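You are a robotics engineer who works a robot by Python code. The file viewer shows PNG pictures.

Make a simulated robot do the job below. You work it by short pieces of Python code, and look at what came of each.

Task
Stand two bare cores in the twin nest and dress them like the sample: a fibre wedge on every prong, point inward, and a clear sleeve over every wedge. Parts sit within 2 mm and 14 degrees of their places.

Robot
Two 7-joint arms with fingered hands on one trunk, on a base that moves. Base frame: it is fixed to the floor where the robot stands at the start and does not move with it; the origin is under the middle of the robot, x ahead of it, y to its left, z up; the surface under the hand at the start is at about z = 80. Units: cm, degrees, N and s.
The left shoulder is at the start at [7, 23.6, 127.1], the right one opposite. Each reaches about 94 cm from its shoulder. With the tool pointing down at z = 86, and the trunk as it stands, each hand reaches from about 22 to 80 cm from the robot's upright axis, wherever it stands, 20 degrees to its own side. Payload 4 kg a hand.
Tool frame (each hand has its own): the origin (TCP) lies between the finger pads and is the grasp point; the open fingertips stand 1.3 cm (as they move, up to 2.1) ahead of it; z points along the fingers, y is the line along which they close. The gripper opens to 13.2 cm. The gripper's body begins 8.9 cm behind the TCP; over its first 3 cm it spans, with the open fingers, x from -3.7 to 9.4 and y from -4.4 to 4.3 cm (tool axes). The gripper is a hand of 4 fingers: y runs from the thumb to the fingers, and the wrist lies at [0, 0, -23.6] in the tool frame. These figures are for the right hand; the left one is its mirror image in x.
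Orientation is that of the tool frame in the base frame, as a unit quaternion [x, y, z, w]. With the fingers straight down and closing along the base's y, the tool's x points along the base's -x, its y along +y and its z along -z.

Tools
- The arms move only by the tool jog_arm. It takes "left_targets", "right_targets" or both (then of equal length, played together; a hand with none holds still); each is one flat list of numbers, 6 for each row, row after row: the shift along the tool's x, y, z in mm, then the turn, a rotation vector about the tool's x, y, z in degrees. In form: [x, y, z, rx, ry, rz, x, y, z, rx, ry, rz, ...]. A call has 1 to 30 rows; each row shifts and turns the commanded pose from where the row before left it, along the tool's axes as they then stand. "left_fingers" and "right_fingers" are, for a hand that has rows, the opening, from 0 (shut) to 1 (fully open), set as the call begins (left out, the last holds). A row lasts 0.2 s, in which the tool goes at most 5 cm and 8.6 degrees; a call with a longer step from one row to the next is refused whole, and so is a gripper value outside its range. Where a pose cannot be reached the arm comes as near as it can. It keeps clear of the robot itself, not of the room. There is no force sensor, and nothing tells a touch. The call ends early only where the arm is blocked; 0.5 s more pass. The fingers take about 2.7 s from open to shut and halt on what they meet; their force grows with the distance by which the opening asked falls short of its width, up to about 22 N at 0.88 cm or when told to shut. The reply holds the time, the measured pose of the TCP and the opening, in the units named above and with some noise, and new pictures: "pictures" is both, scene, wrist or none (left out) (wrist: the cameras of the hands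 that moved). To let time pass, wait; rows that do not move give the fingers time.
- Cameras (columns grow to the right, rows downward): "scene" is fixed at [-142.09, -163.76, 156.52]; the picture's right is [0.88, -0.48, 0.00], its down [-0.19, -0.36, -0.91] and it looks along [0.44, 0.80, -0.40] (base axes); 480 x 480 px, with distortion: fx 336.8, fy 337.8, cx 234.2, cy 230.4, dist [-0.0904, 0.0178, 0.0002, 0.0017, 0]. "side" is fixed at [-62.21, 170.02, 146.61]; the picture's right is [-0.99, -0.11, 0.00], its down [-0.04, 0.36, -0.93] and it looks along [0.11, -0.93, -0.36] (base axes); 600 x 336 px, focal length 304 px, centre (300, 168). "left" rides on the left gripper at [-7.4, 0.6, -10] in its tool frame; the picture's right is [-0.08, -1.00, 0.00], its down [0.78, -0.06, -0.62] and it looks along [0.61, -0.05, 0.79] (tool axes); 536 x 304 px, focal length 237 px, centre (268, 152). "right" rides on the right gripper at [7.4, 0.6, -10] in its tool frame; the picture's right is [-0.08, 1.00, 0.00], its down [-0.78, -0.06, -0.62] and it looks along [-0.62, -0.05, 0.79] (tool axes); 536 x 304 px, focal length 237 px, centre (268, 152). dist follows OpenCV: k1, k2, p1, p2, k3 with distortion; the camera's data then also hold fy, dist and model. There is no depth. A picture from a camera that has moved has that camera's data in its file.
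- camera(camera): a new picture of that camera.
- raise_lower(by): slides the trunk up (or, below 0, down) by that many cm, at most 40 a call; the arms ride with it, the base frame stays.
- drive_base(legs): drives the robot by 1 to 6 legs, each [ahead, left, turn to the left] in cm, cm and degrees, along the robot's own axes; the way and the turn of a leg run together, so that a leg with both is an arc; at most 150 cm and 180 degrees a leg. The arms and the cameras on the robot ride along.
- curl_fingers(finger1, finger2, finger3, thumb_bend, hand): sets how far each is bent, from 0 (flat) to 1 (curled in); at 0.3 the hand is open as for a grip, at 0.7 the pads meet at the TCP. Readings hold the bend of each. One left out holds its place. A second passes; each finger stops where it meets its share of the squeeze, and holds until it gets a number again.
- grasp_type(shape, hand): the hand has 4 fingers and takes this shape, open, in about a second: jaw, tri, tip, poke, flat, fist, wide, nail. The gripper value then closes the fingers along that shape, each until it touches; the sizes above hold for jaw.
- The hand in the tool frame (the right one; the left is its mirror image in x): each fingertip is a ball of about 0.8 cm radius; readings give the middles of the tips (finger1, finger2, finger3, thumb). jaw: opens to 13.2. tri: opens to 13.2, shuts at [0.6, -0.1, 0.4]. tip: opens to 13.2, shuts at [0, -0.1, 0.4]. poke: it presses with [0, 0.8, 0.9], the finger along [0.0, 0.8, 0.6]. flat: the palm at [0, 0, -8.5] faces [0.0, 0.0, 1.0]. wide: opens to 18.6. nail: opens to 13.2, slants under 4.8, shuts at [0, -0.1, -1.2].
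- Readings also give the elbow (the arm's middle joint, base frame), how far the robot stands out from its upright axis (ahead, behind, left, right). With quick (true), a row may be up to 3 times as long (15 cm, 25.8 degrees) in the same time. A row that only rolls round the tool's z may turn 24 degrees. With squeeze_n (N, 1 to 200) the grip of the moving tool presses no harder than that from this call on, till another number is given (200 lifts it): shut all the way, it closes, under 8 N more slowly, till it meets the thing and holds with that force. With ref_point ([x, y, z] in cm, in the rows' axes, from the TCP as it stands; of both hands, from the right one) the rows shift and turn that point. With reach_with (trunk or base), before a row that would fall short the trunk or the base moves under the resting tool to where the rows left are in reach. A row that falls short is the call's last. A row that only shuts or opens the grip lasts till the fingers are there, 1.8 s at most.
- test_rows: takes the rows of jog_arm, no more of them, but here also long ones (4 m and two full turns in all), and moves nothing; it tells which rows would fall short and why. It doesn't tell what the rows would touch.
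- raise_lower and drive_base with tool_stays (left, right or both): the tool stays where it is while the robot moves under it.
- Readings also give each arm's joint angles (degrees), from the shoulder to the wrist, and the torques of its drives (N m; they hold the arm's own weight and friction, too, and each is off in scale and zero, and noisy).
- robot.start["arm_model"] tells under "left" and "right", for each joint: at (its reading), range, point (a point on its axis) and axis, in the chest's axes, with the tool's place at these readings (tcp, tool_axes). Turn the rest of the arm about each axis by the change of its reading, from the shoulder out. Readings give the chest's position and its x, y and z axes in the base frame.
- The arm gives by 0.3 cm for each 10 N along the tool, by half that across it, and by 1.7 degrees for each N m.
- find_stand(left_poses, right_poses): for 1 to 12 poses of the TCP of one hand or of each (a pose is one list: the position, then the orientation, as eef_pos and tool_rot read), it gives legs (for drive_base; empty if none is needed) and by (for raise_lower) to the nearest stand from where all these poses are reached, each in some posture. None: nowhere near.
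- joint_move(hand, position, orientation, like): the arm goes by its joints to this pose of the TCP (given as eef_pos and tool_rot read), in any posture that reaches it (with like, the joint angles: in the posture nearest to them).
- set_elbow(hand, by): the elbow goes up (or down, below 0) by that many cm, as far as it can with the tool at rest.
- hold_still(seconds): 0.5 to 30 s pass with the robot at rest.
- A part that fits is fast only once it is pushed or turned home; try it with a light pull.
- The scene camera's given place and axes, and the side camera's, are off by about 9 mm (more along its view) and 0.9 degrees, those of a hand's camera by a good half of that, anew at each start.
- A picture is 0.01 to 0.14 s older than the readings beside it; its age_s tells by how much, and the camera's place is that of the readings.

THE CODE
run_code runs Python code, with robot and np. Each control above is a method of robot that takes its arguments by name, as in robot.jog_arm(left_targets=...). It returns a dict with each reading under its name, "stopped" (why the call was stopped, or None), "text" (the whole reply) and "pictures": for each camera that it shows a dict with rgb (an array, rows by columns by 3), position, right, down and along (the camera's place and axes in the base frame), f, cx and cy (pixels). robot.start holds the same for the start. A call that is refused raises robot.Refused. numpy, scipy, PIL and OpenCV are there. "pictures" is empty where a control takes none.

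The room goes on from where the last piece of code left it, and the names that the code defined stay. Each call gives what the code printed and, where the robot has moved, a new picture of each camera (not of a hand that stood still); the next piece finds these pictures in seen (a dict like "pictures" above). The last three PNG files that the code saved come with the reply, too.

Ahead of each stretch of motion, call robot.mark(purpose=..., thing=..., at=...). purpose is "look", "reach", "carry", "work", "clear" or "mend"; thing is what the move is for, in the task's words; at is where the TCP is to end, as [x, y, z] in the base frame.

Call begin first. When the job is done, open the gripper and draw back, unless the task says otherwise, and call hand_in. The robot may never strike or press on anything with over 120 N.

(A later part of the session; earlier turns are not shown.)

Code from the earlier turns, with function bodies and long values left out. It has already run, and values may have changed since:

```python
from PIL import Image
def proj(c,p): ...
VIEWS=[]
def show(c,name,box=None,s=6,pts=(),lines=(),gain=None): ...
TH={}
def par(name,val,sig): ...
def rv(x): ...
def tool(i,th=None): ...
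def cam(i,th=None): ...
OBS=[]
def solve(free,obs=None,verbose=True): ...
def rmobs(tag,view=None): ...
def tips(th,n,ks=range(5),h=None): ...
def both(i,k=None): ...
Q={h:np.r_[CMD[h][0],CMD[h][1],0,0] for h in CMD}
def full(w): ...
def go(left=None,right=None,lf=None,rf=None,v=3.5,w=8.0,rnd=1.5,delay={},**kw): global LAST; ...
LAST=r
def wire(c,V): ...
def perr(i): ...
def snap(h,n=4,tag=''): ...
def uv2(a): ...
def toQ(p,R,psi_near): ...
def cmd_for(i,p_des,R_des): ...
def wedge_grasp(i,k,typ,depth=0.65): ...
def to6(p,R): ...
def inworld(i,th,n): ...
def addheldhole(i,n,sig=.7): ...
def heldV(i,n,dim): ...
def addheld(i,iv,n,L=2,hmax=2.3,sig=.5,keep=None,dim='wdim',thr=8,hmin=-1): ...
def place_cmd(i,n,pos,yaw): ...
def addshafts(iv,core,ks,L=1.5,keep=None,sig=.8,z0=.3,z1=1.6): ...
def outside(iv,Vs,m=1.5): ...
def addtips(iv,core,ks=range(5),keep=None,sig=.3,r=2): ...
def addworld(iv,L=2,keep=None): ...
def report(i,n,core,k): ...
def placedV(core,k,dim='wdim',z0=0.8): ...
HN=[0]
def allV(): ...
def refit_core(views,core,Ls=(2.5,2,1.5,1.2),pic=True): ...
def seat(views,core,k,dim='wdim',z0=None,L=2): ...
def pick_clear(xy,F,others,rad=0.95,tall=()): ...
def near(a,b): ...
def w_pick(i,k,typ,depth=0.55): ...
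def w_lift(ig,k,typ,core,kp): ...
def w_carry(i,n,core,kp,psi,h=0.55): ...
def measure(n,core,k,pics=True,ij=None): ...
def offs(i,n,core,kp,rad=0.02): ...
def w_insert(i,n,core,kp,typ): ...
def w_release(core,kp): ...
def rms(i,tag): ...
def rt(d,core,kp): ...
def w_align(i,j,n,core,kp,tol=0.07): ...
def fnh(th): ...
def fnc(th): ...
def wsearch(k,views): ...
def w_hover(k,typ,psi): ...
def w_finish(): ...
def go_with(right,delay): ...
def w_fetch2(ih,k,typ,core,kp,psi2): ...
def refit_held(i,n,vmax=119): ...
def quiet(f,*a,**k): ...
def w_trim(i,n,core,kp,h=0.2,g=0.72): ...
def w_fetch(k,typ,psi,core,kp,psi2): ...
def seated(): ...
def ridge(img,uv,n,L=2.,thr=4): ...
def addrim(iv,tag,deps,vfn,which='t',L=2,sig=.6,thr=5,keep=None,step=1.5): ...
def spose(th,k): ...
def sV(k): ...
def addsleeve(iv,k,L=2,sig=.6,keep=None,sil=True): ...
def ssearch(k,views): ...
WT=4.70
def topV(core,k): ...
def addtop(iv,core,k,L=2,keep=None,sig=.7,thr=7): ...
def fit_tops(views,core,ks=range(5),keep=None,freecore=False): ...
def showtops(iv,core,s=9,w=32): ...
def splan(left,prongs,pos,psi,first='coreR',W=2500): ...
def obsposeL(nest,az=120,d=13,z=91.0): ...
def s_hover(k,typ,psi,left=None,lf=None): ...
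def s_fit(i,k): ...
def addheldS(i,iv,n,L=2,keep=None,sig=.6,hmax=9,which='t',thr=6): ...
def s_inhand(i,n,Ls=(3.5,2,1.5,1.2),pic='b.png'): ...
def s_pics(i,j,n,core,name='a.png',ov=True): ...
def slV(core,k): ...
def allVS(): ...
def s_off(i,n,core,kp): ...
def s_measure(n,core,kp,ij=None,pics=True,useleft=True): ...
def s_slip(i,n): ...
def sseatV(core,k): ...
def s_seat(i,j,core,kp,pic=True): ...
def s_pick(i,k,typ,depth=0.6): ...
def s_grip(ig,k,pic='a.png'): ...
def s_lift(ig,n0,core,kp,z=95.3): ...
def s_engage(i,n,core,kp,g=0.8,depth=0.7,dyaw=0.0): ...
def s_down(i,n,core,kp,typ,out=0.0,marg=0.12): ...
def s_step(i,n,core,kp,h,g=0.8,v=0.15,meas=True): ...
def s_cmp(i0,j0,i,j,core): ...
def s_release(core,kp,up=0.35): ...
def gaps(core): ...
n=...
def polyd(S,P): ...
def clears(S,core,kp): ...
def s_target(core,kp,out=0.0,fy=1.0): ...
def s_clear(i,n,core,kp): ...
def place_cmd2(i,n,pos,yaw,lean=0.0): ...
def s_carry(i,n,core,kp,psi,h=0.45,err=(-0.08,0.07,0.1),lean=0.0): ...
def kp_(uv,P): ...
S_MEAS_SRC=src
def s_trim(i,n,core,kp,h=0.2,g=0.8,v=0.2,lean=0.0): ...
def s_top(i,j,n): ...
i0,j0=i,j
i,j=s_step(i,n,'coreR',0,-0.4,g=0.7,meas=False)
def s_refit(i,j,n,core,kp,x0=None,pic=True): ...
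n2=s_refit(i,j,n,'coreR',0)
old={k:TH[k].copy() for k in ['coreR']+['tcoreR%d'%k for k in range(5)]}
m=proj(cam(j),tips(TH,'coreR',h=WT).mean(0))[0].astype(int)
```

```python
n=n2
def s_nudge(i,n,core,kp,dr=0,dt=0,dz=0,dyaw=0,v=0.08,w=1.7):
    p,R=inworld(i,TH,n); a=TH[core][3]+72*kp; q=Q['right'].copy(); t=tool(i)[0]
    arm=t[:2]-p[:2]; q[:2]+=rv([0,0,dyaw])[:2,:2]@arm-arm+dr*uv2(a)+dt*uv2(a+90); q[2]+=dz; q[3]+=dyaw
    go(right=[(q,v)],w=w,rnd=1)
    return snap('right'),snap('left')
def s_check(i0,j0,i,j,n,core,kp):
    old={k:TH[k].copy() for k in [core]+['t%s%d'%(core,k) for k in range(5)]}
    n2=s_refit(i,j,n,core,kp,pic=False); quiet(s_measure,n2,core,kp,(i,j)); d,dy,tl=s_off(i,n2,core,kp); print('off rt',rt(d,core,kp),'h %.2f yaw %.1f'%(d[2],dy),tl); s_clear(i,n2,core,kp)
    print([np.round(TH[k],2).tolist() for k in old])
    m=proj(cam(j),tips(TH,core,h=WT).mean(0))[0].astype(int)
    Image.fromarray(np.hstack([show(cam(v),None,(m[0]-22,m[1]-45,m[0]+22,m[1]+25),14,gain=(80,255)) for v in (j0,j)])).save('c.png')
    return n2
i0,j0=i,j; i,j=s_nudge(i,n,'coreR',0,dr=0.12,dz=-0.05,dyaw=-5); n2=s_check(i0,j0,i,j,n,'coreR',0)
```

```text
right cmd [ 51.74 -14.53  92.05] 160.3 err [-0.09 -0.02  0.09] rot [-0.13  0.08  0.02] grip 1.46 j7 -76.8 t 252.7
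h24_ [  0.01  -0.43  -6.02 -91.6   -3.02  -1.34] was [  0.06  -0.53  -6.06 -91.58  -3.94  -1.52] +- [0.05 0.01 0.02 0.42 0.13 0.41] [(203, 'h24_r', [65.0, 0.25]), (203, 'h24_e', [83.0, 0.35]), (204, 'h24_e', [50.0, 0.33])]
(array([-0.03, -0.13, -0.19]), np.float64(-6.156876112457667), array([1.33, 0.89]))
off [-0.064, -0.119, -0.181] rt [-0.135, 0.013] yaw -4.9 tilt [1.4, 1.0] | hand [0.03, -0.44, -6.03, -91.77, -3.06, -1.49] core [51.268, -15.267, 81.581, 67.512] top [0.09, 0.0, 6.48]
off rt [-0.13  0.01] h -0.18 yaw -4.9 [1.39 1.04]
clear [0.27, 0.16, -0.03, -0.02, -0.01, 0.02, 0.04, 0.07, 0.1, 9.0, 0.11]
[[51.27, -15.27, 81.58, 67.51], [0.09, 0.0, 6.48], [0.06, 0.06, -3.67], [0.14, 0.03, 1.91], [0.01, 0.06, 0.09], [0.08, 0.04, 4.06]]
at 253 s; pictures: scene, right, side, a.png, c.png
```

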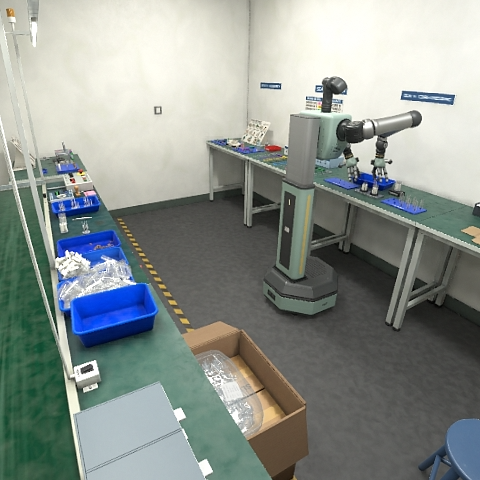

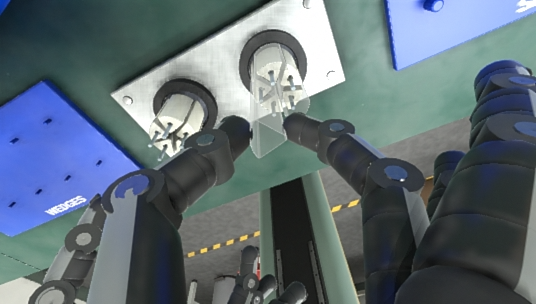

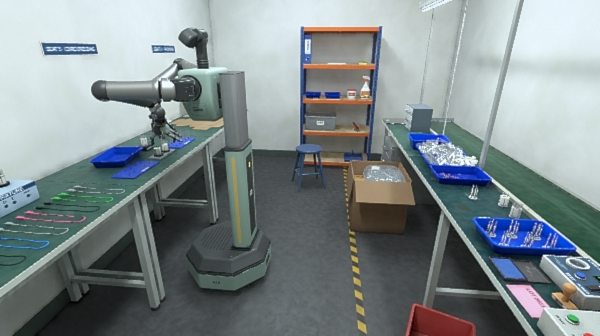

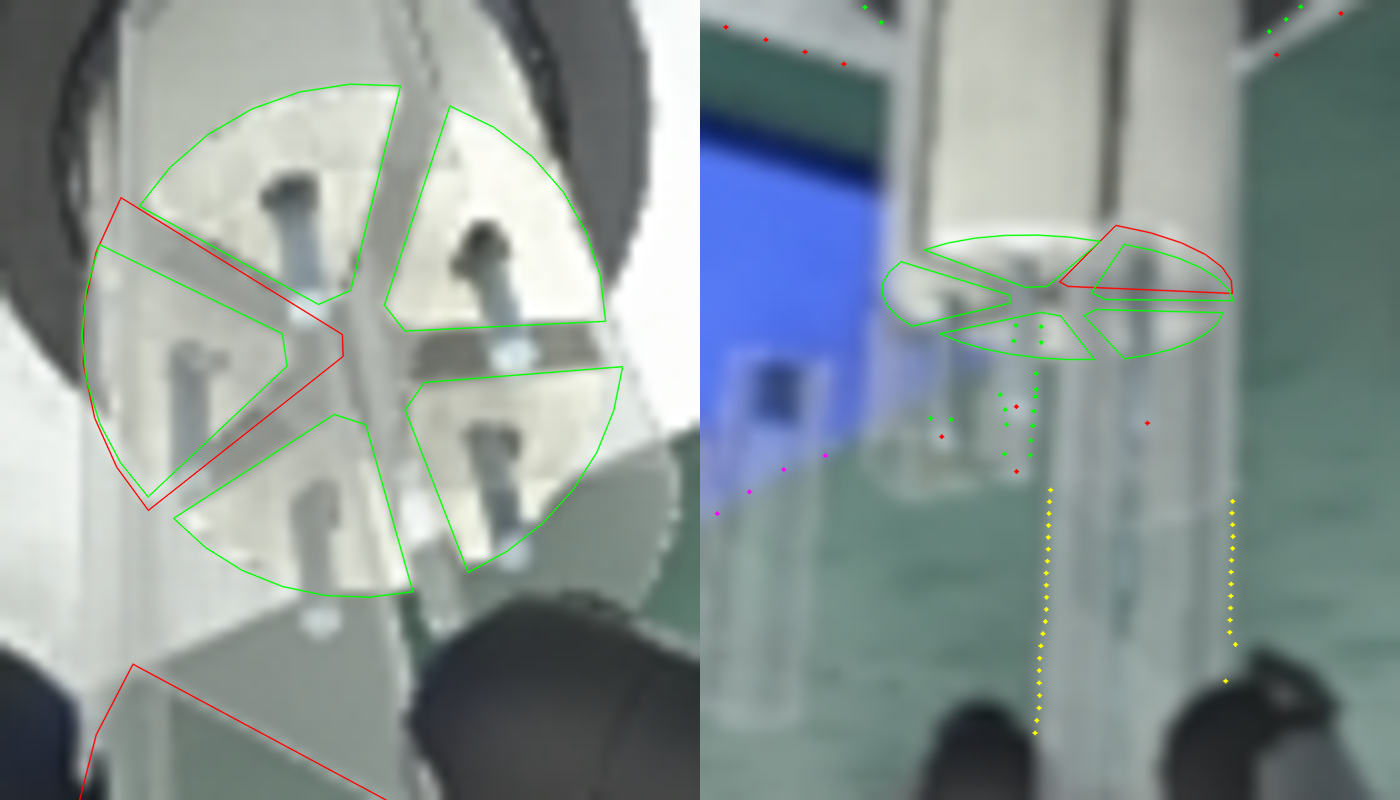

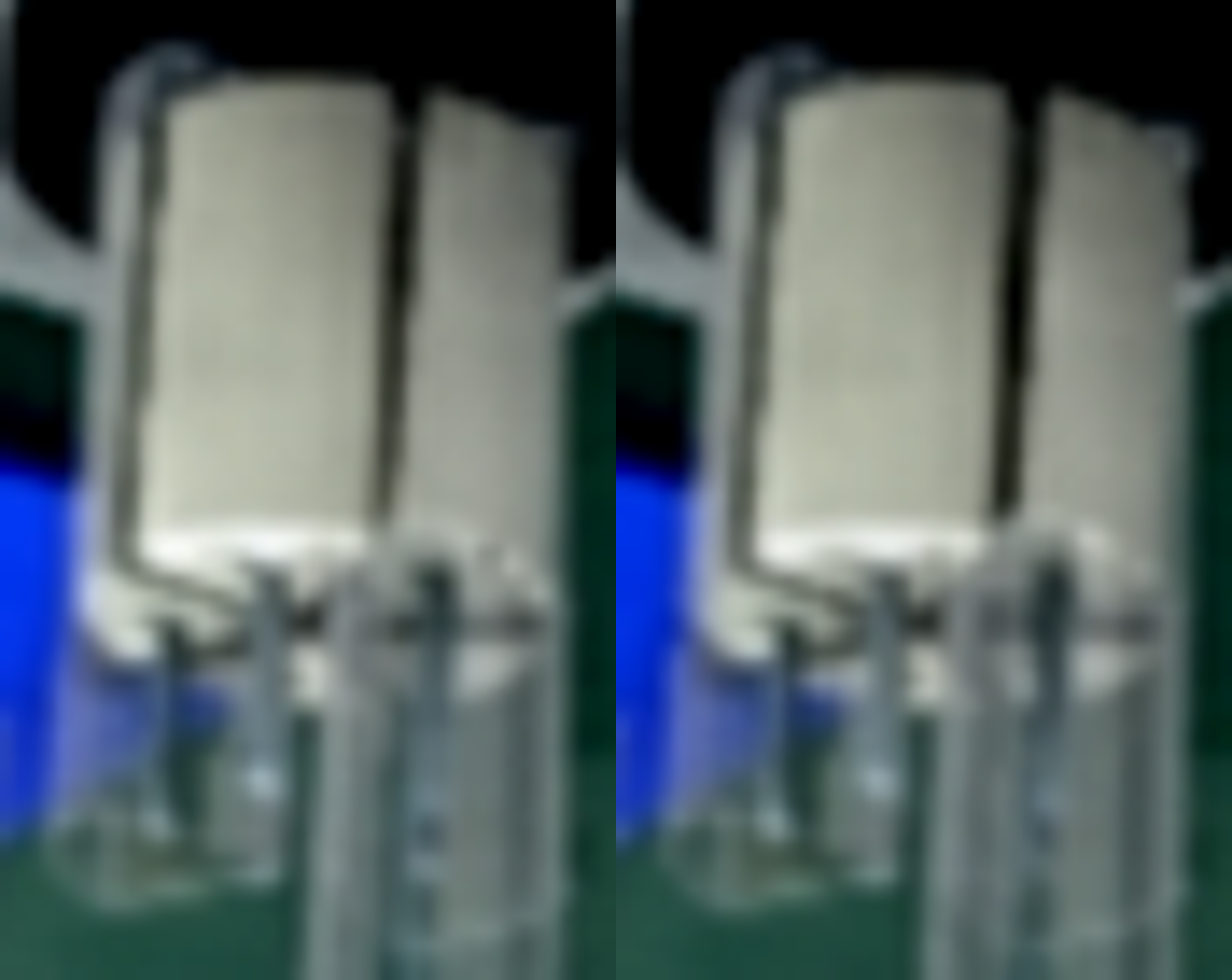

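```python
n=n2; robot.mark(purpose='mend',thing='clear sleeve',at=[float(x) for x in Q['right'][:3]+[0,0,.4]])
i0,j0=i,j; i,j=s_nudge(i,n,'coreR',0,dz=0.42,v=0.25); n2=s_check(i0,j0,i,j,n,'coreR',0)
m2=proj(cam(i),tips(TH,'coreR',h=WT).mean(0))[0].astype(int); V=heldV(i,n2,'sdim')(TH)
Image.fromarray(np.hstack([show(cam(i),None,(m2[0]-34,m2[1]-28,m2[0]+12,m2[1]+34),15,gain=(110,240),lines=L) for L in ([],[wire(cam(i),V)[:2]])])).save('b.png')
```

```text
right cmd [ 51.74 -14.53  92.47] 160.3 err [-0.04  0.09  0.01] rot [-0.13  0.08  0.13] grip 1.46 j7 -76.6 t 254.0
h25_ [ -0.    -0.64  -6.08 -91.85  -5.15  -1.11] was [  0.03  -0.44  -6.03 -91.77  -3.06  -1.49] +- [0.03 0.01 0.02 0.43 0.12 0.3 ] [(205, 'h25_r', [64.0, 0.26]), (205, 'h25_e', [86.0, 0.32]), (206, 'h25_e', [70.0, 0.25])]
(array([0.1 , 0.03, 0.11]), np.float64(-4.9457133593138), array([ 3.25, -0.07]))
off [0.139, 0.003, 0.137] rt [0.055, -0.128] yaw -5.5 tilt [3.3, 0.0] | hand [-0.0, -0.64, -6.07, -91.87, -5.14, -1.16] core [51.252, -15.266, 81.581, 67.861] top [0.11, 0.02, 7.07]
off rt [ 0.05 -0.13] h 0.14 yaw -5.5 [3.26 0.01]
clear [0.05, 0.15, 0.2, 0.2, 0.2, 0.19, 0.19, 0.19, -0.11, 9.0, 0.33]
[[51.25, -15.27, 81.58, 67.86], [0.11, 0.02, 7.07], [0.06, 0.05, -3.55], [0.14, 0.03, 1.91], [0.02, 0.07, 0.55], [0.06, 0.01, 2.46]]
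at 255 s; pictures: scene, right, side, a.png, c.png, b.png
```

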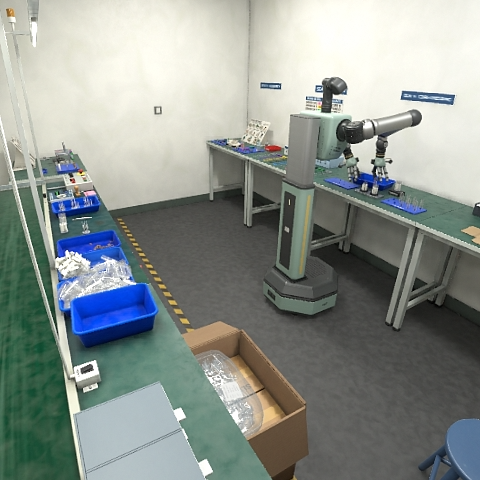

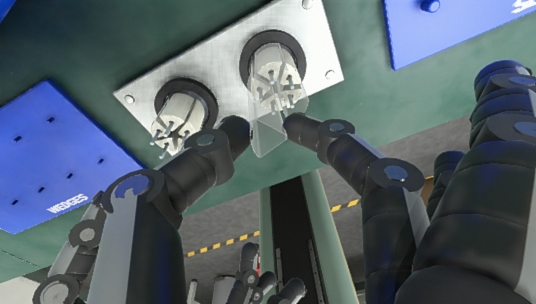

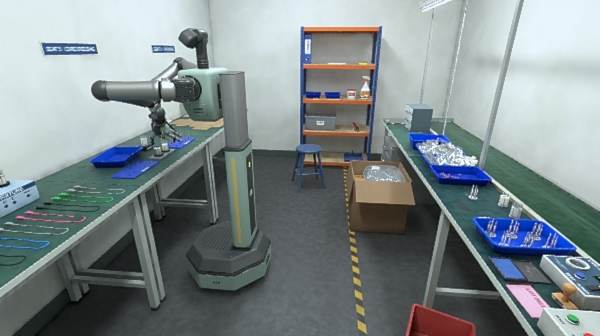

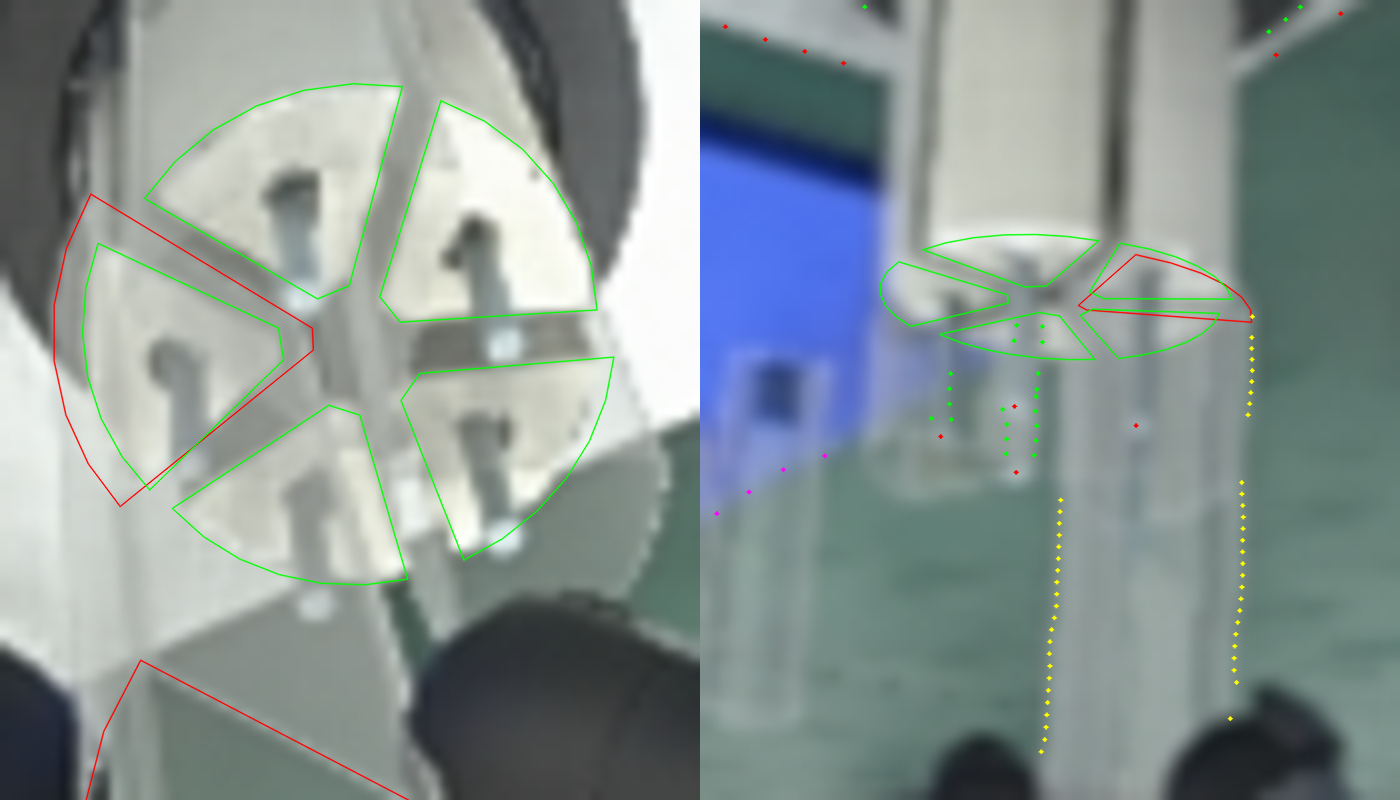

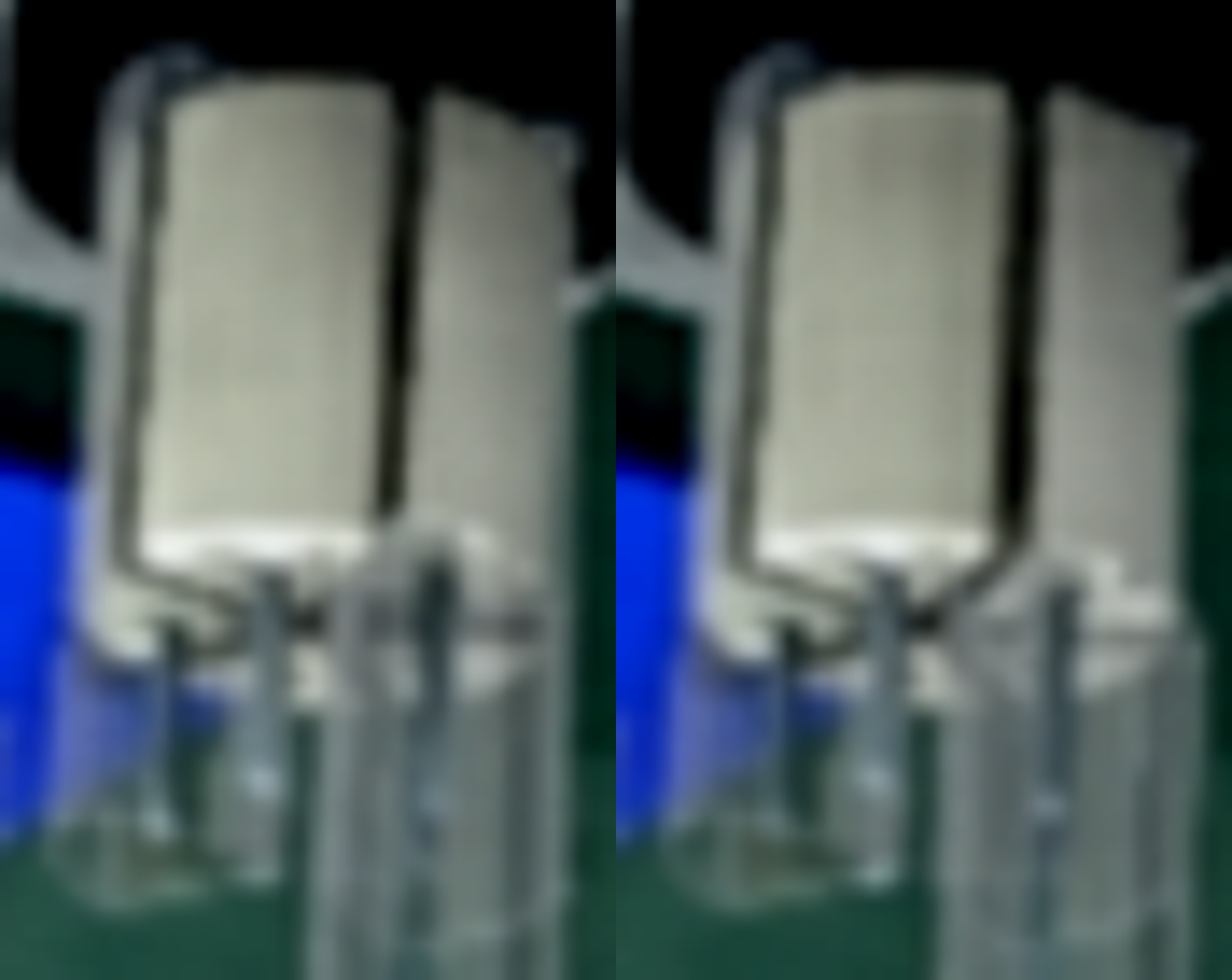

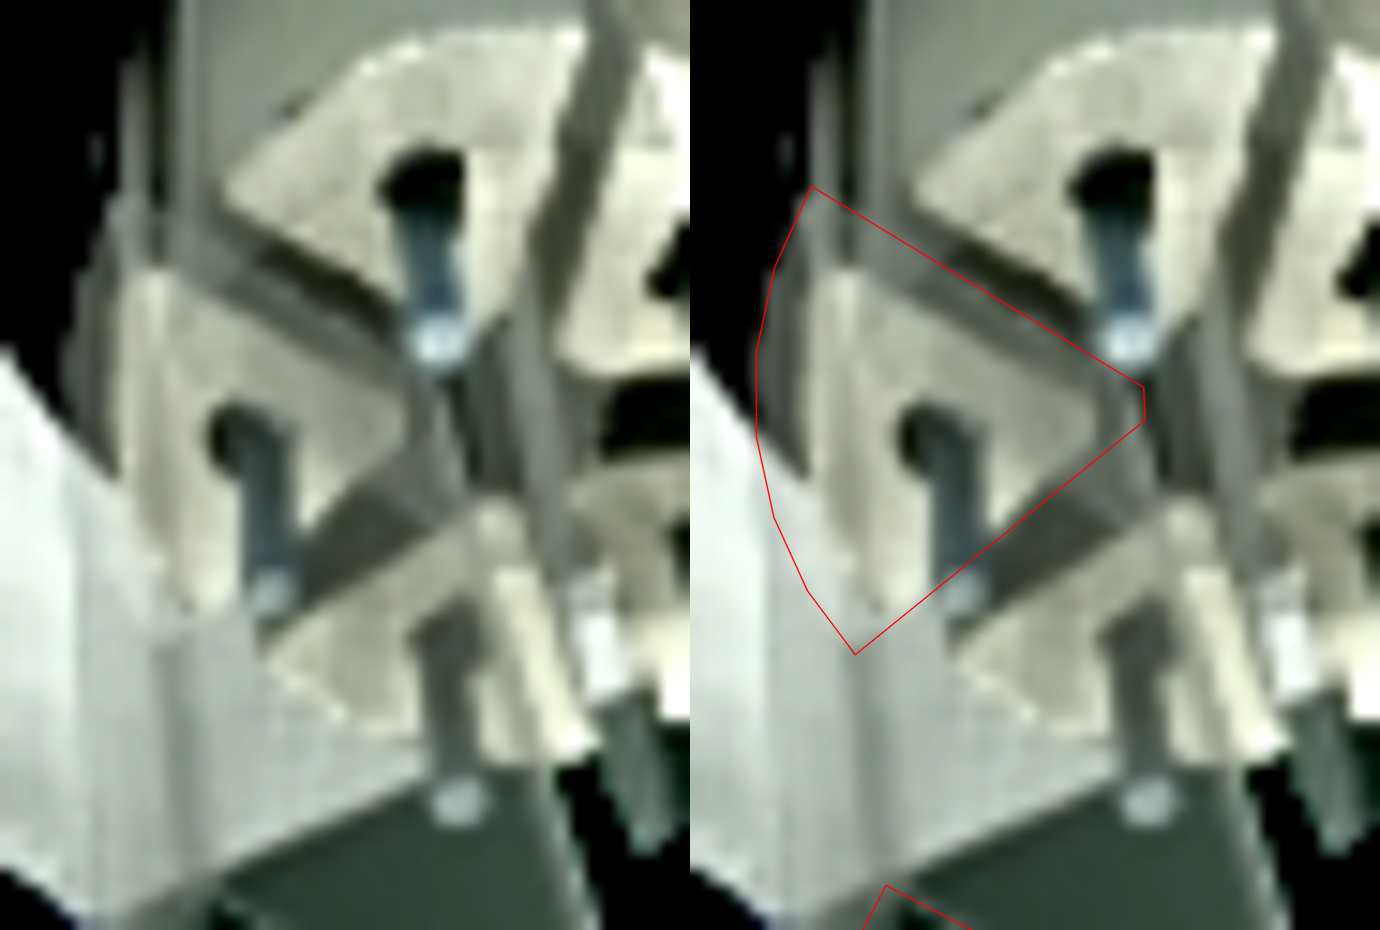

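```python
n=n2; robot.mark(purpose='carry',thing='clear sleeve',at=[float(x) for x in Q['right'][:3]-[0,0,3]])
i,j=s_trim(i,n,'coreR',0,0.12,g=0.8,lean=-0.5)
```

```text
trim [-0.12  0.28 -0.01  5.52 -2.57  1.13] ([0.073, 0.008, 6.22], [0.13, 0.13, 0.15, 0.15, 0.15, 0.16, 0.16, 0.16, 0.11, 9.0, 0.12])
right cmd [ 51.62 -14.26  92.46] 165.8 err [-0.26 -0.09  0.  ] rot [-0.03  0.38 -0.2 ] grip 1.46 j7 -79.4 t 256.3
off [0.062, 0.032, 0.077] rt [0.053, -0.046] yaw 1.0 tilt [0.5, -0.1] | hand [-0.01, -0.64, -6.09, -91.9, -5.12, -1.03] core [51.239, -15.277, 81.582, 68.048] top [0.08, 0.04, 5.51]
{(205, 'h25_e'): (86, 0.32), (205, 'h25_r'): (65, 0.29), (206, 'h25_e'): (50, 0.17), (208, 'tipscoreR'): (4, 0.1), (208, 'shcoreR'): (17, 0.5), (207, 'tcoreR0'): (35, 0.45), (207, 'tcoreR1'): (21, 0.26), (207, 'tcoreR2'): (20, 0.51), (207, 'tcoreR3'): (36, 0.22), (207, 'tcoreR4'): (47, 0.33), (207, 'h25_r'): (66, 0.24), (208, 'h25_e'): (55, 0.17)}
207 right cmd [-0.05  0.02  0.02] read [0.21 0.11 0.02] campl [ 0.09  0.02 -0.08] rot [-0.02  0.28 -0.2 ]
clear [0.05, 0.15, 0.15, 0.22, 0.21, 0.2, 0.19, 0.18, 0.05, 9.0, 0.16]
at 256 s; pictures: scene, right, side, a.png
```

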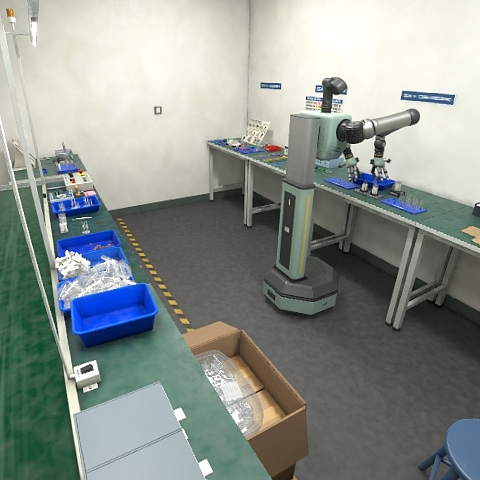

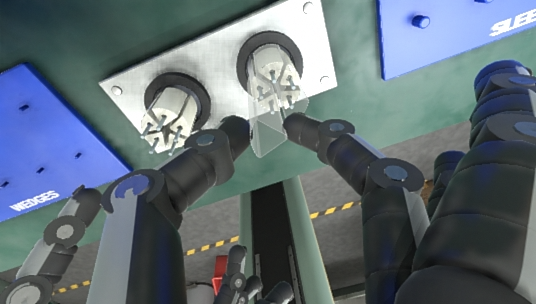

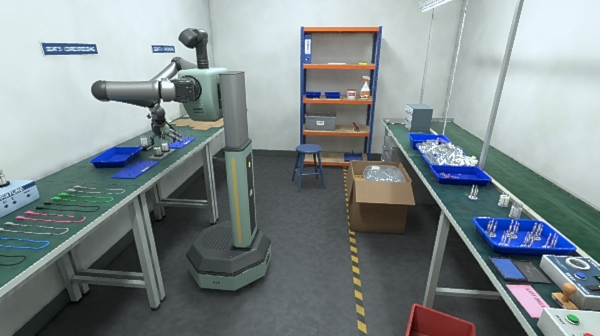

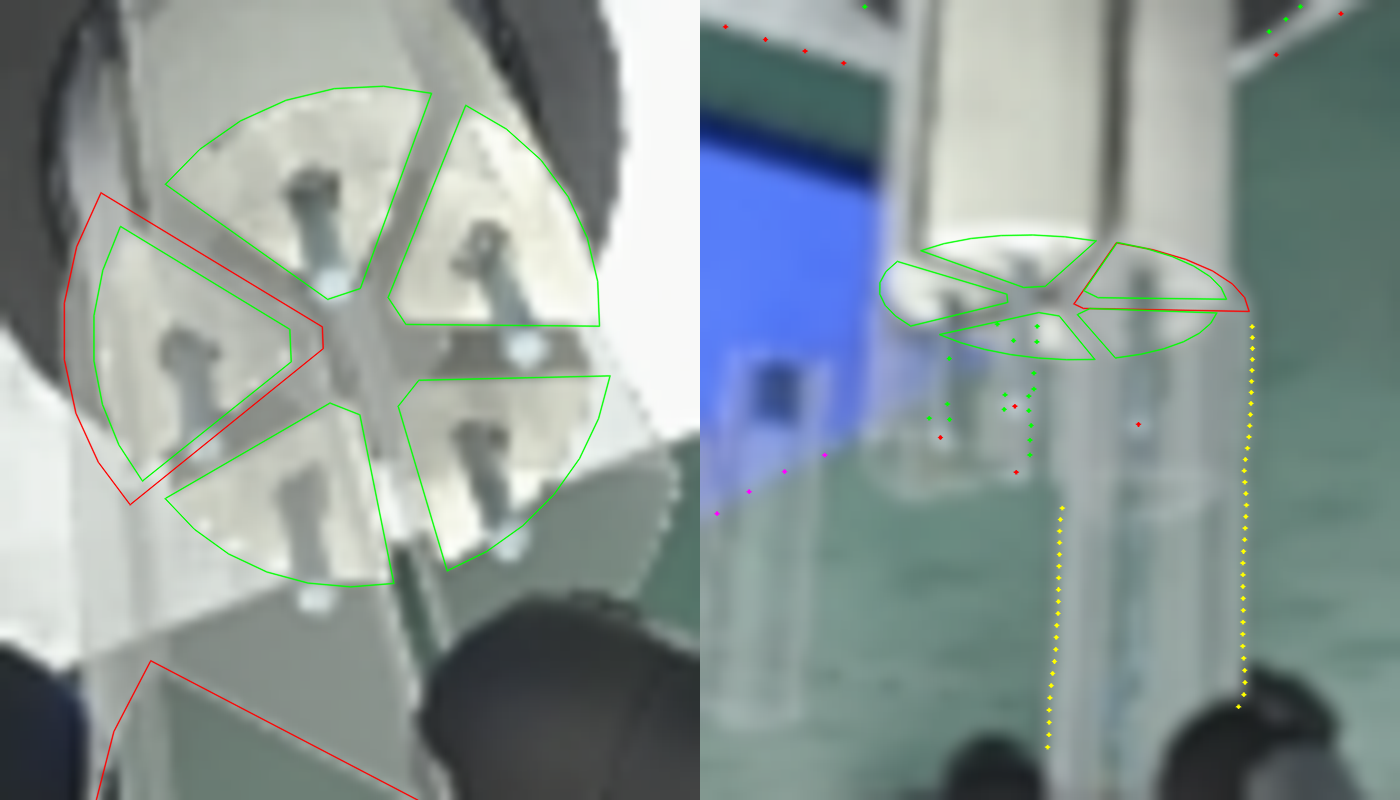

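```python
i,j=s_step(i,n,'coreR',0,0.05,g=0.62); c=s_clear(i,n,'coreR',0)
if c>0.085:
    i0,j0=i,j; i,j=s_step(i,n,'coreR',0,-0.45,g=0.3,meas=False); sl=s_slip(i,n); s_cmp(i0,j0,i,j,'coreR')
```

```text
right cmd [ 51.58 -14.28  92.43] 165.8 err [-0.12  0.04  0.03] rot [ 0.07  0.25 -0.19] grip 1.46 j7 -79.1 t 256.9
off [-0.02, 0.072, 0.097] rt [0.059, 0.046] yaw 1.1 tilt [0.5, -0.2] | hand [-0.01, -0.64, -6.1, -91.92, -5.1, -0.96] core [51.253, -15.276, 81.582, 67.813] top [0.11, 0.02, 4.99]
{(205, 'h25_e'): (86, 0.34), (205, 'h25_r'): (65, 0.28), (206, 'h25_e'): (50, 0.17), (207, 'h25_r'): (66, 0.23), (208, 'h25_e'): (55, 0.16), (210, 'tipscoreR'): (4, 0.2), (210, 'shcoreR'): (18, 0.5), (209, 'tcoreR0'): (34, 0.38), (209, 'tcoreR1'): (28, 0.42), (209, 'tcoreR2'): (29, 0.39), (209, 'tcoreR3'): (36, 0.31), (209, 'tcoreR4'): (50, 0.32), (209, 'h25_r'): (65, 0.27), (210, 'h25_e'): (55, 0.19)}
209 right cmd [-0.05  0.09  0.07] read [0.07 0.05 0.04] campl [ 0.1  -0.05 -0.01] rot [ 0.02  0.3  -0.26]
clear [0.12, 0.08, 0.06, 0.2, 0.2, 0.21, 0.21, 0.21, 0.14, 9.0, 0.14]
at 257 s; pictures: scene, side, a.png
```

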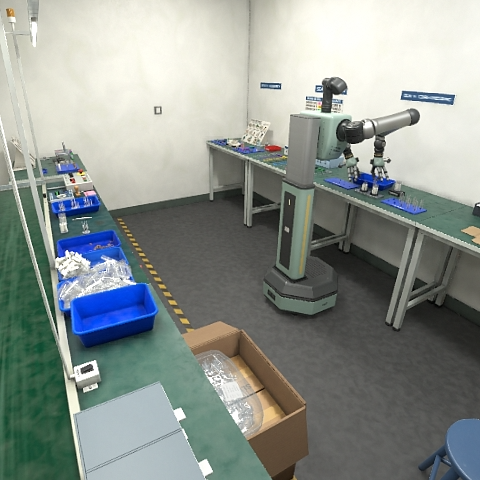

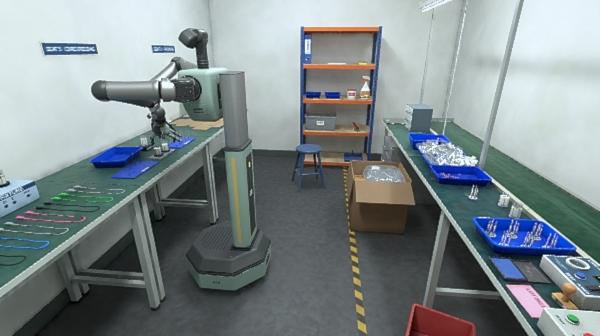

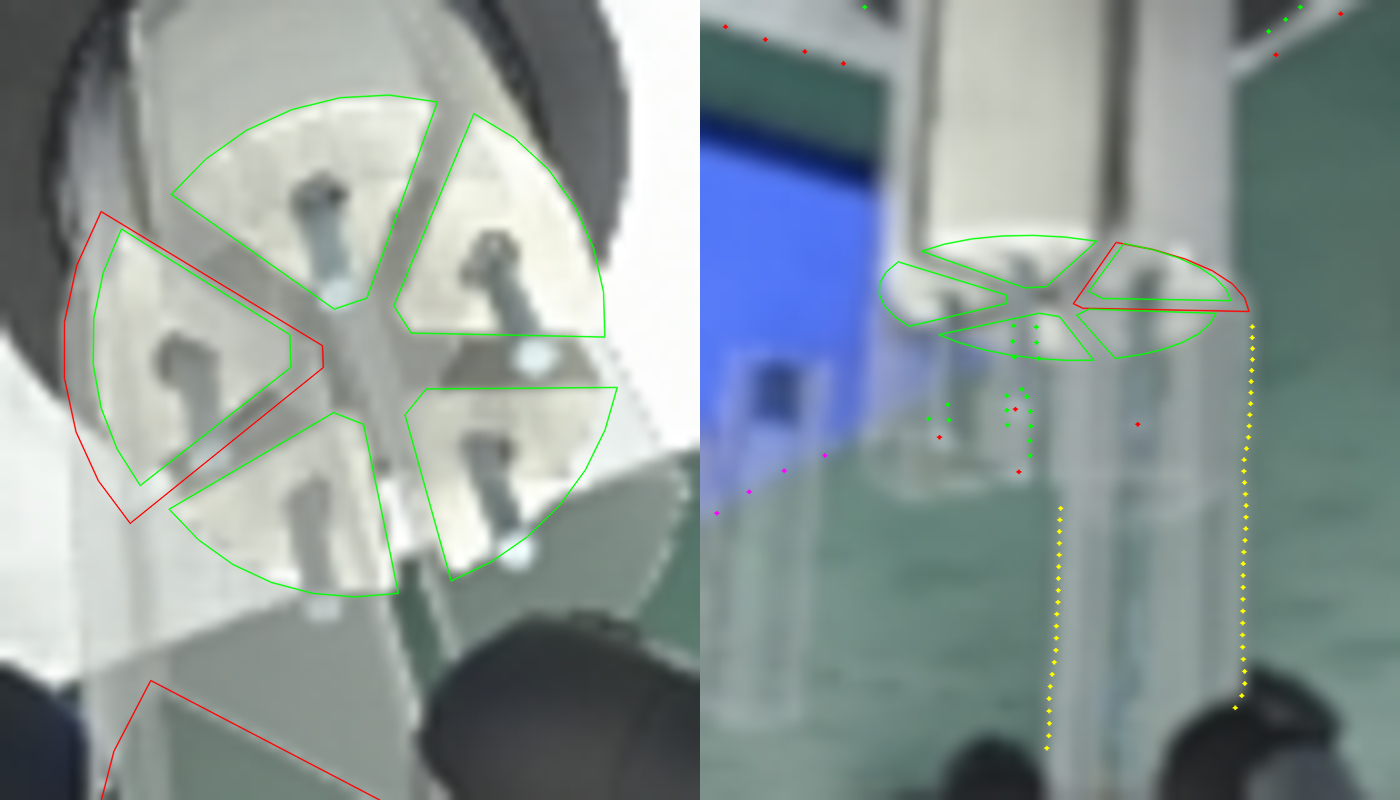

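```python
def s_centre(i,j,n,core,kp,need=0.085,h=0.06,g=0.7,tries=3):
    for it in range(tries):
        d,dy,tl=s_off(i,n,core,kp)
        if d[2]<0.22 and quiet(s_clear,i,n,core,kp)>need: return i,j,True
        i,j=quiet(s_step,i,n,core,kp,min(h,d[2]-0.01) if d[2]>0.03 else d[2],g=g); d,dy,tl=s_off(i,n,core,kp); print('off',np.round(d,3).tolist(),'rt',np.round(rt(d,core,kp),3).tolist(),'yaw %.1f'%dy,end=' '); s_clear(i,n,core,kp)
    return i,j,quiet(s_clear,i,n,core,kp)>need
i,j,ok=s_centre(i,j,n,'coreR',0,tries=2)
if ok:
    i0,j0=i,j; i,j=s_step(i,n,'coreR',0,-0.45,g=0.3,meas=False); sl=s_slip(i,n); s_cmp(i0,j0,i,j,'coreR')
```

```text
clear [0.12, 0.08, 0.06, 0.2, 0.2, 0.21, 0.21, 0.21, 0.14, 9.0, 0.14]
off [-0.056, 0.103, 0.035] rt [0.075, 0.091] yaw 1.6 tilt [0.4, -0.2] | hand [-0.02, -0.64, -6.09, -91.93, -5.08, -0.89] core [51.249, -15.287, 81.581, 67.917] top [0.06, -0.01, 4.23]
off [-0.056, 0.103, 0.035] rt [0.075, 0.091] yaw 1.6 clear [0.14, 0.04, 0.0, 0.2, 0.21, 0.22, 0.23, 0.23, 0.18, 9.0, 0.12]
clear [0.14, 0.04, 0.0, 0.2, 0.21, 0.22, 0.23, 0.23, 0.18, 9.0, 0.12]
off [-0.003, -0.095, 0.058] rt [-0.089, -0.032] yaw 2.2 tilt [0.5, -0.3] | hand [-0.02, -0.64, -6.1, -91.93, -5.07, -0.88] core [51.251, -15.28, 81.579, 68.18] top [0.09, 0.01, 3.3]
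off [-0.003, -0.095, 0.058] rt [-0.089, -0.032] yaw 2.2 clear [0.15, 0.23, 0.1, 0.08, 0.06, 0.05, 0.04, 0.03, 0.03, 9.0, 0.11]
clear [0.15, 0.23, 0.1, 0.08, 0.06, 0.05, 0.04, 0.03, 0.03, 9.0, 0.11]
at 259 s; pictures: scene, side, a.png
```

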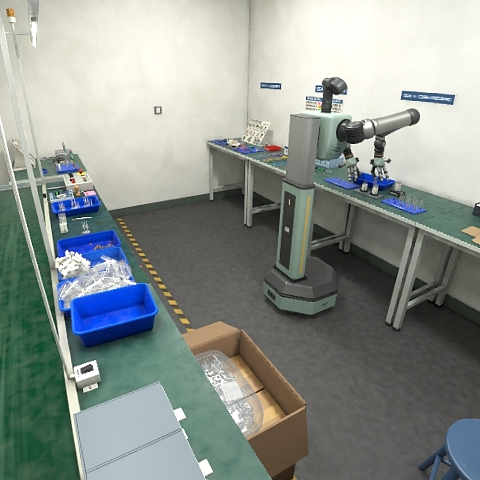

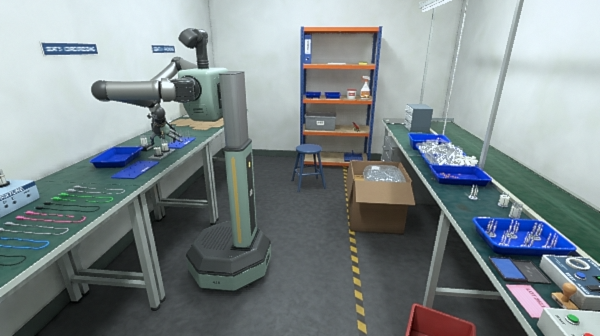

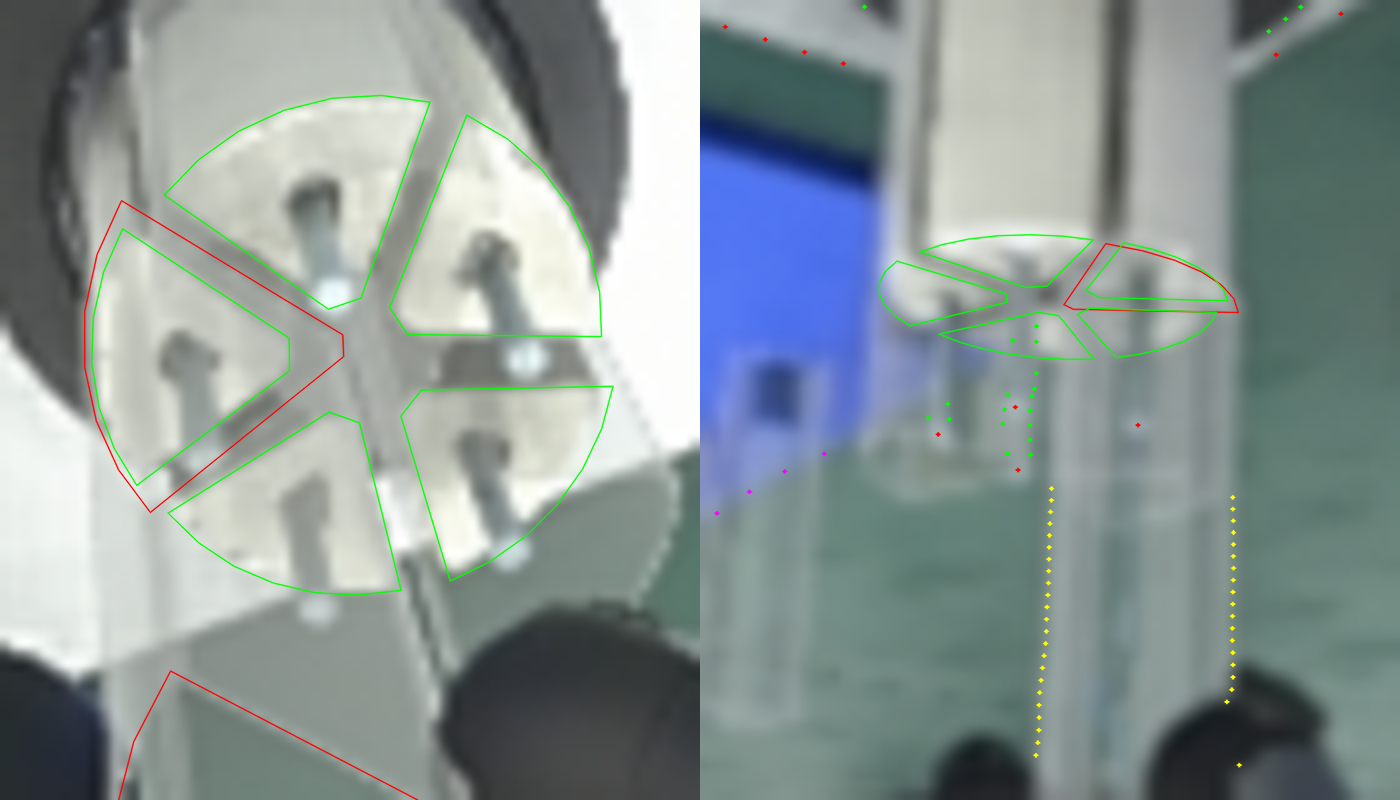

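```python
prev=None
for v in range(163,len(VIEWS)):
    c=VIEWS[v]
    if c['hand']!='right' or not any(o['view']==v and o['tag'].startswith('tcore') for o in OBS): continue
    p,R=tool(v); q=c['q']; ja=np.array(c['read']['right_joint angles']); tq=np.array(c['read'].get('right_joint torques',c['read'].get('right_torques',[0])))
    if prev is not None:
        print(v,'dcmd',np.round(q[:4]-prev[0][:4],2).tolist(),'dtrue',np.round(p-prev[1],2).tolist(),'err',np.round(p-q[:3],2).tolist(),'dj',np.round(ja-prev[2],1).tolist())
    prev=(q,p,ja)
print(LAST['text'])
```

```text
165 dcmd [-0.01, -0.04, -1.2, 0.0] dtrue [0.06, 0.01, -1.21] err [-0.07, 0.16, 0.07] dj [-1.4, -0.3, -0.6, -0.7, 0.8, -1.2, -0.5]
169 dcmd [-0.05, -0.06, -2.52, -2.74] dtrue [-0.1, -0.15, -2.68] err [-0.11, 0.07, -0.09] dj [-3.3, -0.1, -0.8, -1.5, 1.5, -2.7, 1.6]
174 dcmd [-1.95, -0.47, 3.65, 35.77] dtrue [-1.88, -0.44, 3.82] err [-0.04, 0.1, 0.08] dj [5.3, 1.3, 1.5, 7.9, -3.4, 0.2, -29.7]
176 dcmd [0.01, 0.0, -1.21, 0.0] dtrue [-0.04, -0.06, -1.15] err [-0.08, 0.04, 0.14] dj [-1.3, -0.1, -0.6, -0.5, 0.7, -1.4, -0.3]
178 dcmd [0.0, 0.0, 1.2, 0.0] dtrue [-0.04, -0.06, 1.11] err [-0.12, -0.03, 0.05] dj [1.2, 0.4, 0.8, 0.7, -0.9, 1.2, 0.2]
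181 dcmd [-0.0, 0.38, -0.6, -6.65] dtrue [0.03, 0.43, -0.51] err [-0.1, 0.03, 0.14] dj [-1.1, -1.9, 0.4, -0.2, -1.0, -1.7, 8.2]
183 dcmd [0.01, 0.01, -0.25, 0.0] dtrue [0.05, 0.01, -0.23] err [-0.06, 0.02, 0.16] dj [-0.2, -0.1, -0.1, -0.2, 0.1, -0.2, -0.1]
185 dcmd [-0.01, -0.0, -0.55, 0.0] dtrue [-0.07, 0.03, -0.65] err [-0.12, 0.06, 0.06] dj [-0.8, -0.2, -0.4, -0.3, 0.4, -0.8, -0.1]
189 dcmd [-0.05, -0.03, -1.45, 0.74] dtrue [0.01, 0.06, -1.4] err [-0.06, 0.14, 0.11] dj [-1.8, 0.0, -0.6, -0.6, 1.1, -2.0, -1.1]
195 dcmd [1.23, 0.93, 2.94, 46.46] dtrue [1.2, 0.83, 2.91] err [-0.09, 0.04, 0.08] dj [5.6, -1.1, -2.0, 0.0, 2.6, 4.2, -46.0]
197 dcmd [0.11, 0.07, -0.26, 2.72] dtrue [0.09, 0.19, -0.2] err [-0.11, 0.16, 0.14] dj [-0.1, -0.7, -0.2, -0.1, 0.2, -0.5, -2.3]
199 dcmd [0.0, -0.06, -0.15, 0.0] dtrue [-0.04, -0.09, -0.12] err [-0.15, 0.12, 0.17] dj [-0.1, 0.2, -0.1, 0.0, 0.1, -0.2, -0.1]
201 dcmd [0.02, 0.01, -0.59, 0.0] dtrue [0.01, -0.01, -0.65] err [-0.16, 0.1, 0.11] dj [-0.7, -0.2, -0.3, -0.3, 0.4, -0.7, -0.2]
203 dcmd [0.02, 0.12, -0.05, -5.0] dtrue [0.06, 0.07, -0.06] err [-0.12, 0.05, 0.1] dj [-0.6, 0.0, 0.6, -0.6, -0.6, 0.3, 4.5]
205 dcmd [0.0, 0.0, 0.42, 0.0] dtrue [0.07, -0.03, 0.37] err [-0.05, 0.02, 0.04] dj [1.3, -0.2, -0.7, 0.3, 0.7, 0.9, 0.2]
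207 dcmd [-0.12, 0.28, -0.01, 5.52] dtrue [-0.12, 0.28, -0.03] err [-0.05, 0.02, 0.02] dj [0.4, -3.0, -0.4, -0.3, -1.4, -0.1, -2.8]
209 dcmd [-0.04, -0.02, -0.03, 0.0] dtrue [-0.04, 0.05, 0.03] err [-0.05, 0.09, 0.07] dj [0.0, -0.1, 0.1, 0.0, -0.1, 0.0, 0.3]
211 dcmd [0.01, -0.05, -0.04, 0.0] dtrue [-0.04, -0.03, -0.06] err [-0.1, 0.11, 0.05] dj [-0.1, 0.0, -0.1, 0.1, 0.0, -0.1, -0.1]
213 dcmd [0.04, -0.07, -0.01, 0.0] dtrue [0.03, -0.16, 0.02] err [-0.11, 0.03, 0.08] dj [0.1, 0.3, 0.0, 0.0, 0.0, 0.0, -0.2]
clock: 258.3
left_eef_pos: [44.56, -3.87, 91.24]
left_tool_rot: [0.837, -0.483, 0.221, 0.128]
left_grip_width: 10.55
left_shape: tip
left_bend: [0.0, 0.38, 0.01, 0.38]
left_fingertips: [[-2.28, 10.34, -1.3], [-0.02, 6.13, 0.62], [2.32, 10.25, -1.29], [-0.05, -6.33, 0.38]]
left_joint angles: [93.2, 24.3, -111.6, 131.5, -48.6, -30.7, 36.1]
left_joint torques: [14.31, 0.81, 8.61, 1.5, 0.55, -0.25, -0.04]
left_elbow: [46.04, 35.06, 127.63]
right_eef_pos: [51.46, -14.39, 92.41]
right_tool_rot: [0.991, -0.125, 0.004, 0.04]
right_grip_width: 1.46
right_shape: tip
right_bend: [0.09, 0.66, 0.1, 0.65]
right_fingertips: [[2.29, 9.58, -0.71], [-0.03, 1.48, 0.58], [-2.28, 9.53, -0.68], [0.06, -1.83, 0.35]]
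right_joint angles: [109.8, 25.8, -121.3, 115.8, -67.2, 6.3, -79.4]
right_joint torques: [17.09, 0.52, 5.92, -3.0, -0.16, -0.04, -0.11]
right_elbow: [44.31, -36.19, 136.75]
right joints allow a turn about the tool's z of: [250.0, -100.0]
trunk travel left (down, up): [-75.0, 19.0]
robot x, y, heading: [6.11, -0.07, 0.0]
stands out: [55.2, 28.8, 42.6, 43.9]
chest position: [6.69, -0.05, 127.01]
chest axes: [[1.0, 0.0, -0.0036], [0.0, 1.0, 0.0002], [0.0036, -0.0002, 1.0]]
at 259 s; pictures: none, as the robot has not moved
```

```python
def s_step(i,n,core,kp,h,g=0.8,v=0.15,meas=True,gy=0.0):
    d,dy,tl=s_off(i,n,core,kp); q=Q['right'].copy(); q[:2]-=d[:2]*g; q[2]+=h-d[2]
    if gy and abs(dy)>1.0:
        arm=tool(i)[0][:2]-inworld(i,TH,n)[0][:2]; q[:2]+=rv([0,0,-dy*gy])[:2,:2]@arm-arm; q[3]-=dy*gy
    go(right=[(q,v)],w=2,rnd=1)
    i,j=snap('right'),snap('left')
    if meas: s_measure(n,core,kp,(i,j)); perr(i)
    return i,j
exec(S_MEAS_SRC.replace("np.array([.03,.03,2])","np.array([.04,.04,4])"))
i,j=s_measure(n,'coreR',0,(i,j),pics=False); s_clear(i,n,'coreR',0)
i,j=s_step(i,n,'coreR',0,0.04,g=0.6,gy=1.0); c=s_clear(i,n,'coreR',0)
```

```text
off [-0.002, -0.11, 0.063] rt [-0.103, -0.039] yaw 3.8 tilt [0.5, -0.3] | hand [-0.02, -0.64, -6.1, -91.93, -5.07, -0.88] core [51.253, -15.278, 81.578, 68.168] top [0.1, 0.02, 1.62]
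{(205, 'h25_e'): (86, 0.34), (205, 'h25_r'): (65, 0.28), (206, 'h25_e'): (50, 0.17), (207, 'h25_r'): (66, 0.23), (208, 'h25_e'): (55, 0.16), (209, 'h25_r'): (65, 0.27), (210, 'h25_e'): (55, 0.18), (211, 'h25_r'): (66, 0.37), (212, 'h25_e'): (39, 0.15), (214, 'tipscoreR'): (4, 0.18), (214, 'shcoreR'): (17, 0.4), (213, 'tcoreR0'): (35, 0.41), (213, 'tcoreR1'): (23, 0.31), (213, 'tcoreR2'): (26, 0.4), (213, 'tcoreR3'): (36, 0.29), (213, 'tcoreR4'): (48, 0.25), (213, 'h25_r'): (65, 0.28), (214, 'h25_e'): (42, 0.21)}
clear [0.15, 0.26, 0.1, 0.08, 0.05, 0.04, 0.01, -0.0, -0.01, 9.0, 0.12]
right cmd [ 51.63 -14.32  92.36] 162.0 err [-0.09  0.03  0.14] rot [0.   0.35 0.06] grip 1.46 j7 -76.2 t 260.0
off [0.101, 0.03, 0.082] rt [0.065, -0.083] yaw -0.4 tilt [0.4, -0.3] | hand [-0.02, -0.64, -6.1, -91.91, -5.05, -0.84] core [51.244, -15.279, 81.579, 68.037] top [0.06, 0.04, 2.6]
{(205, 'h25_e'): (86, 0.34), (205, 'h25_r'): (65, 0.28), (206, 'h25_e'): (50, 0.17), (207, 'h25_r'): (66, 0.23), (208, 'h25_e'): (55, 0.16), (209, 'h25_r'): (65, 0.27), (210, 'h25_e'): (55, 0.18), (211, 'h25_r'): (66, 0.37), (212, 'h25_e'): (39, 0.15), (213, 'h25_r'): (65, 0.27), (214, 'h25_e'): (42, 0.21), (216, 'tipscoreR'): (2, 0.46), (216, 'shcoreR'): (17, 0.48), (215, 'tcoreR0'): (35, 0.34), (215, 'tcoreR1'): (30, 0.45), (215, 'tcoreR2'): (28, 0.44), (215, 'tcoreR3'): (38, 0.33), (215, 'tcoreR4'): (46, 0.15), (215, 'h25_r'): (65, 0.23), (216, 'h25_e'): (41, 0.27)}
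215 right cmd [-0.04  0.07  0.13] read [ 0.05  0.04 -0.01] campl [0.15 0.13 0.01] rot [-0.    0.34  0.05]
clear [0.03, 0.17, 0.18, 0.22, 0.21, 0.2, 0.18, 0.17, 0.02, 9.0, 0.26]
at 260 s; pictures: scene, right, side, a.png
```

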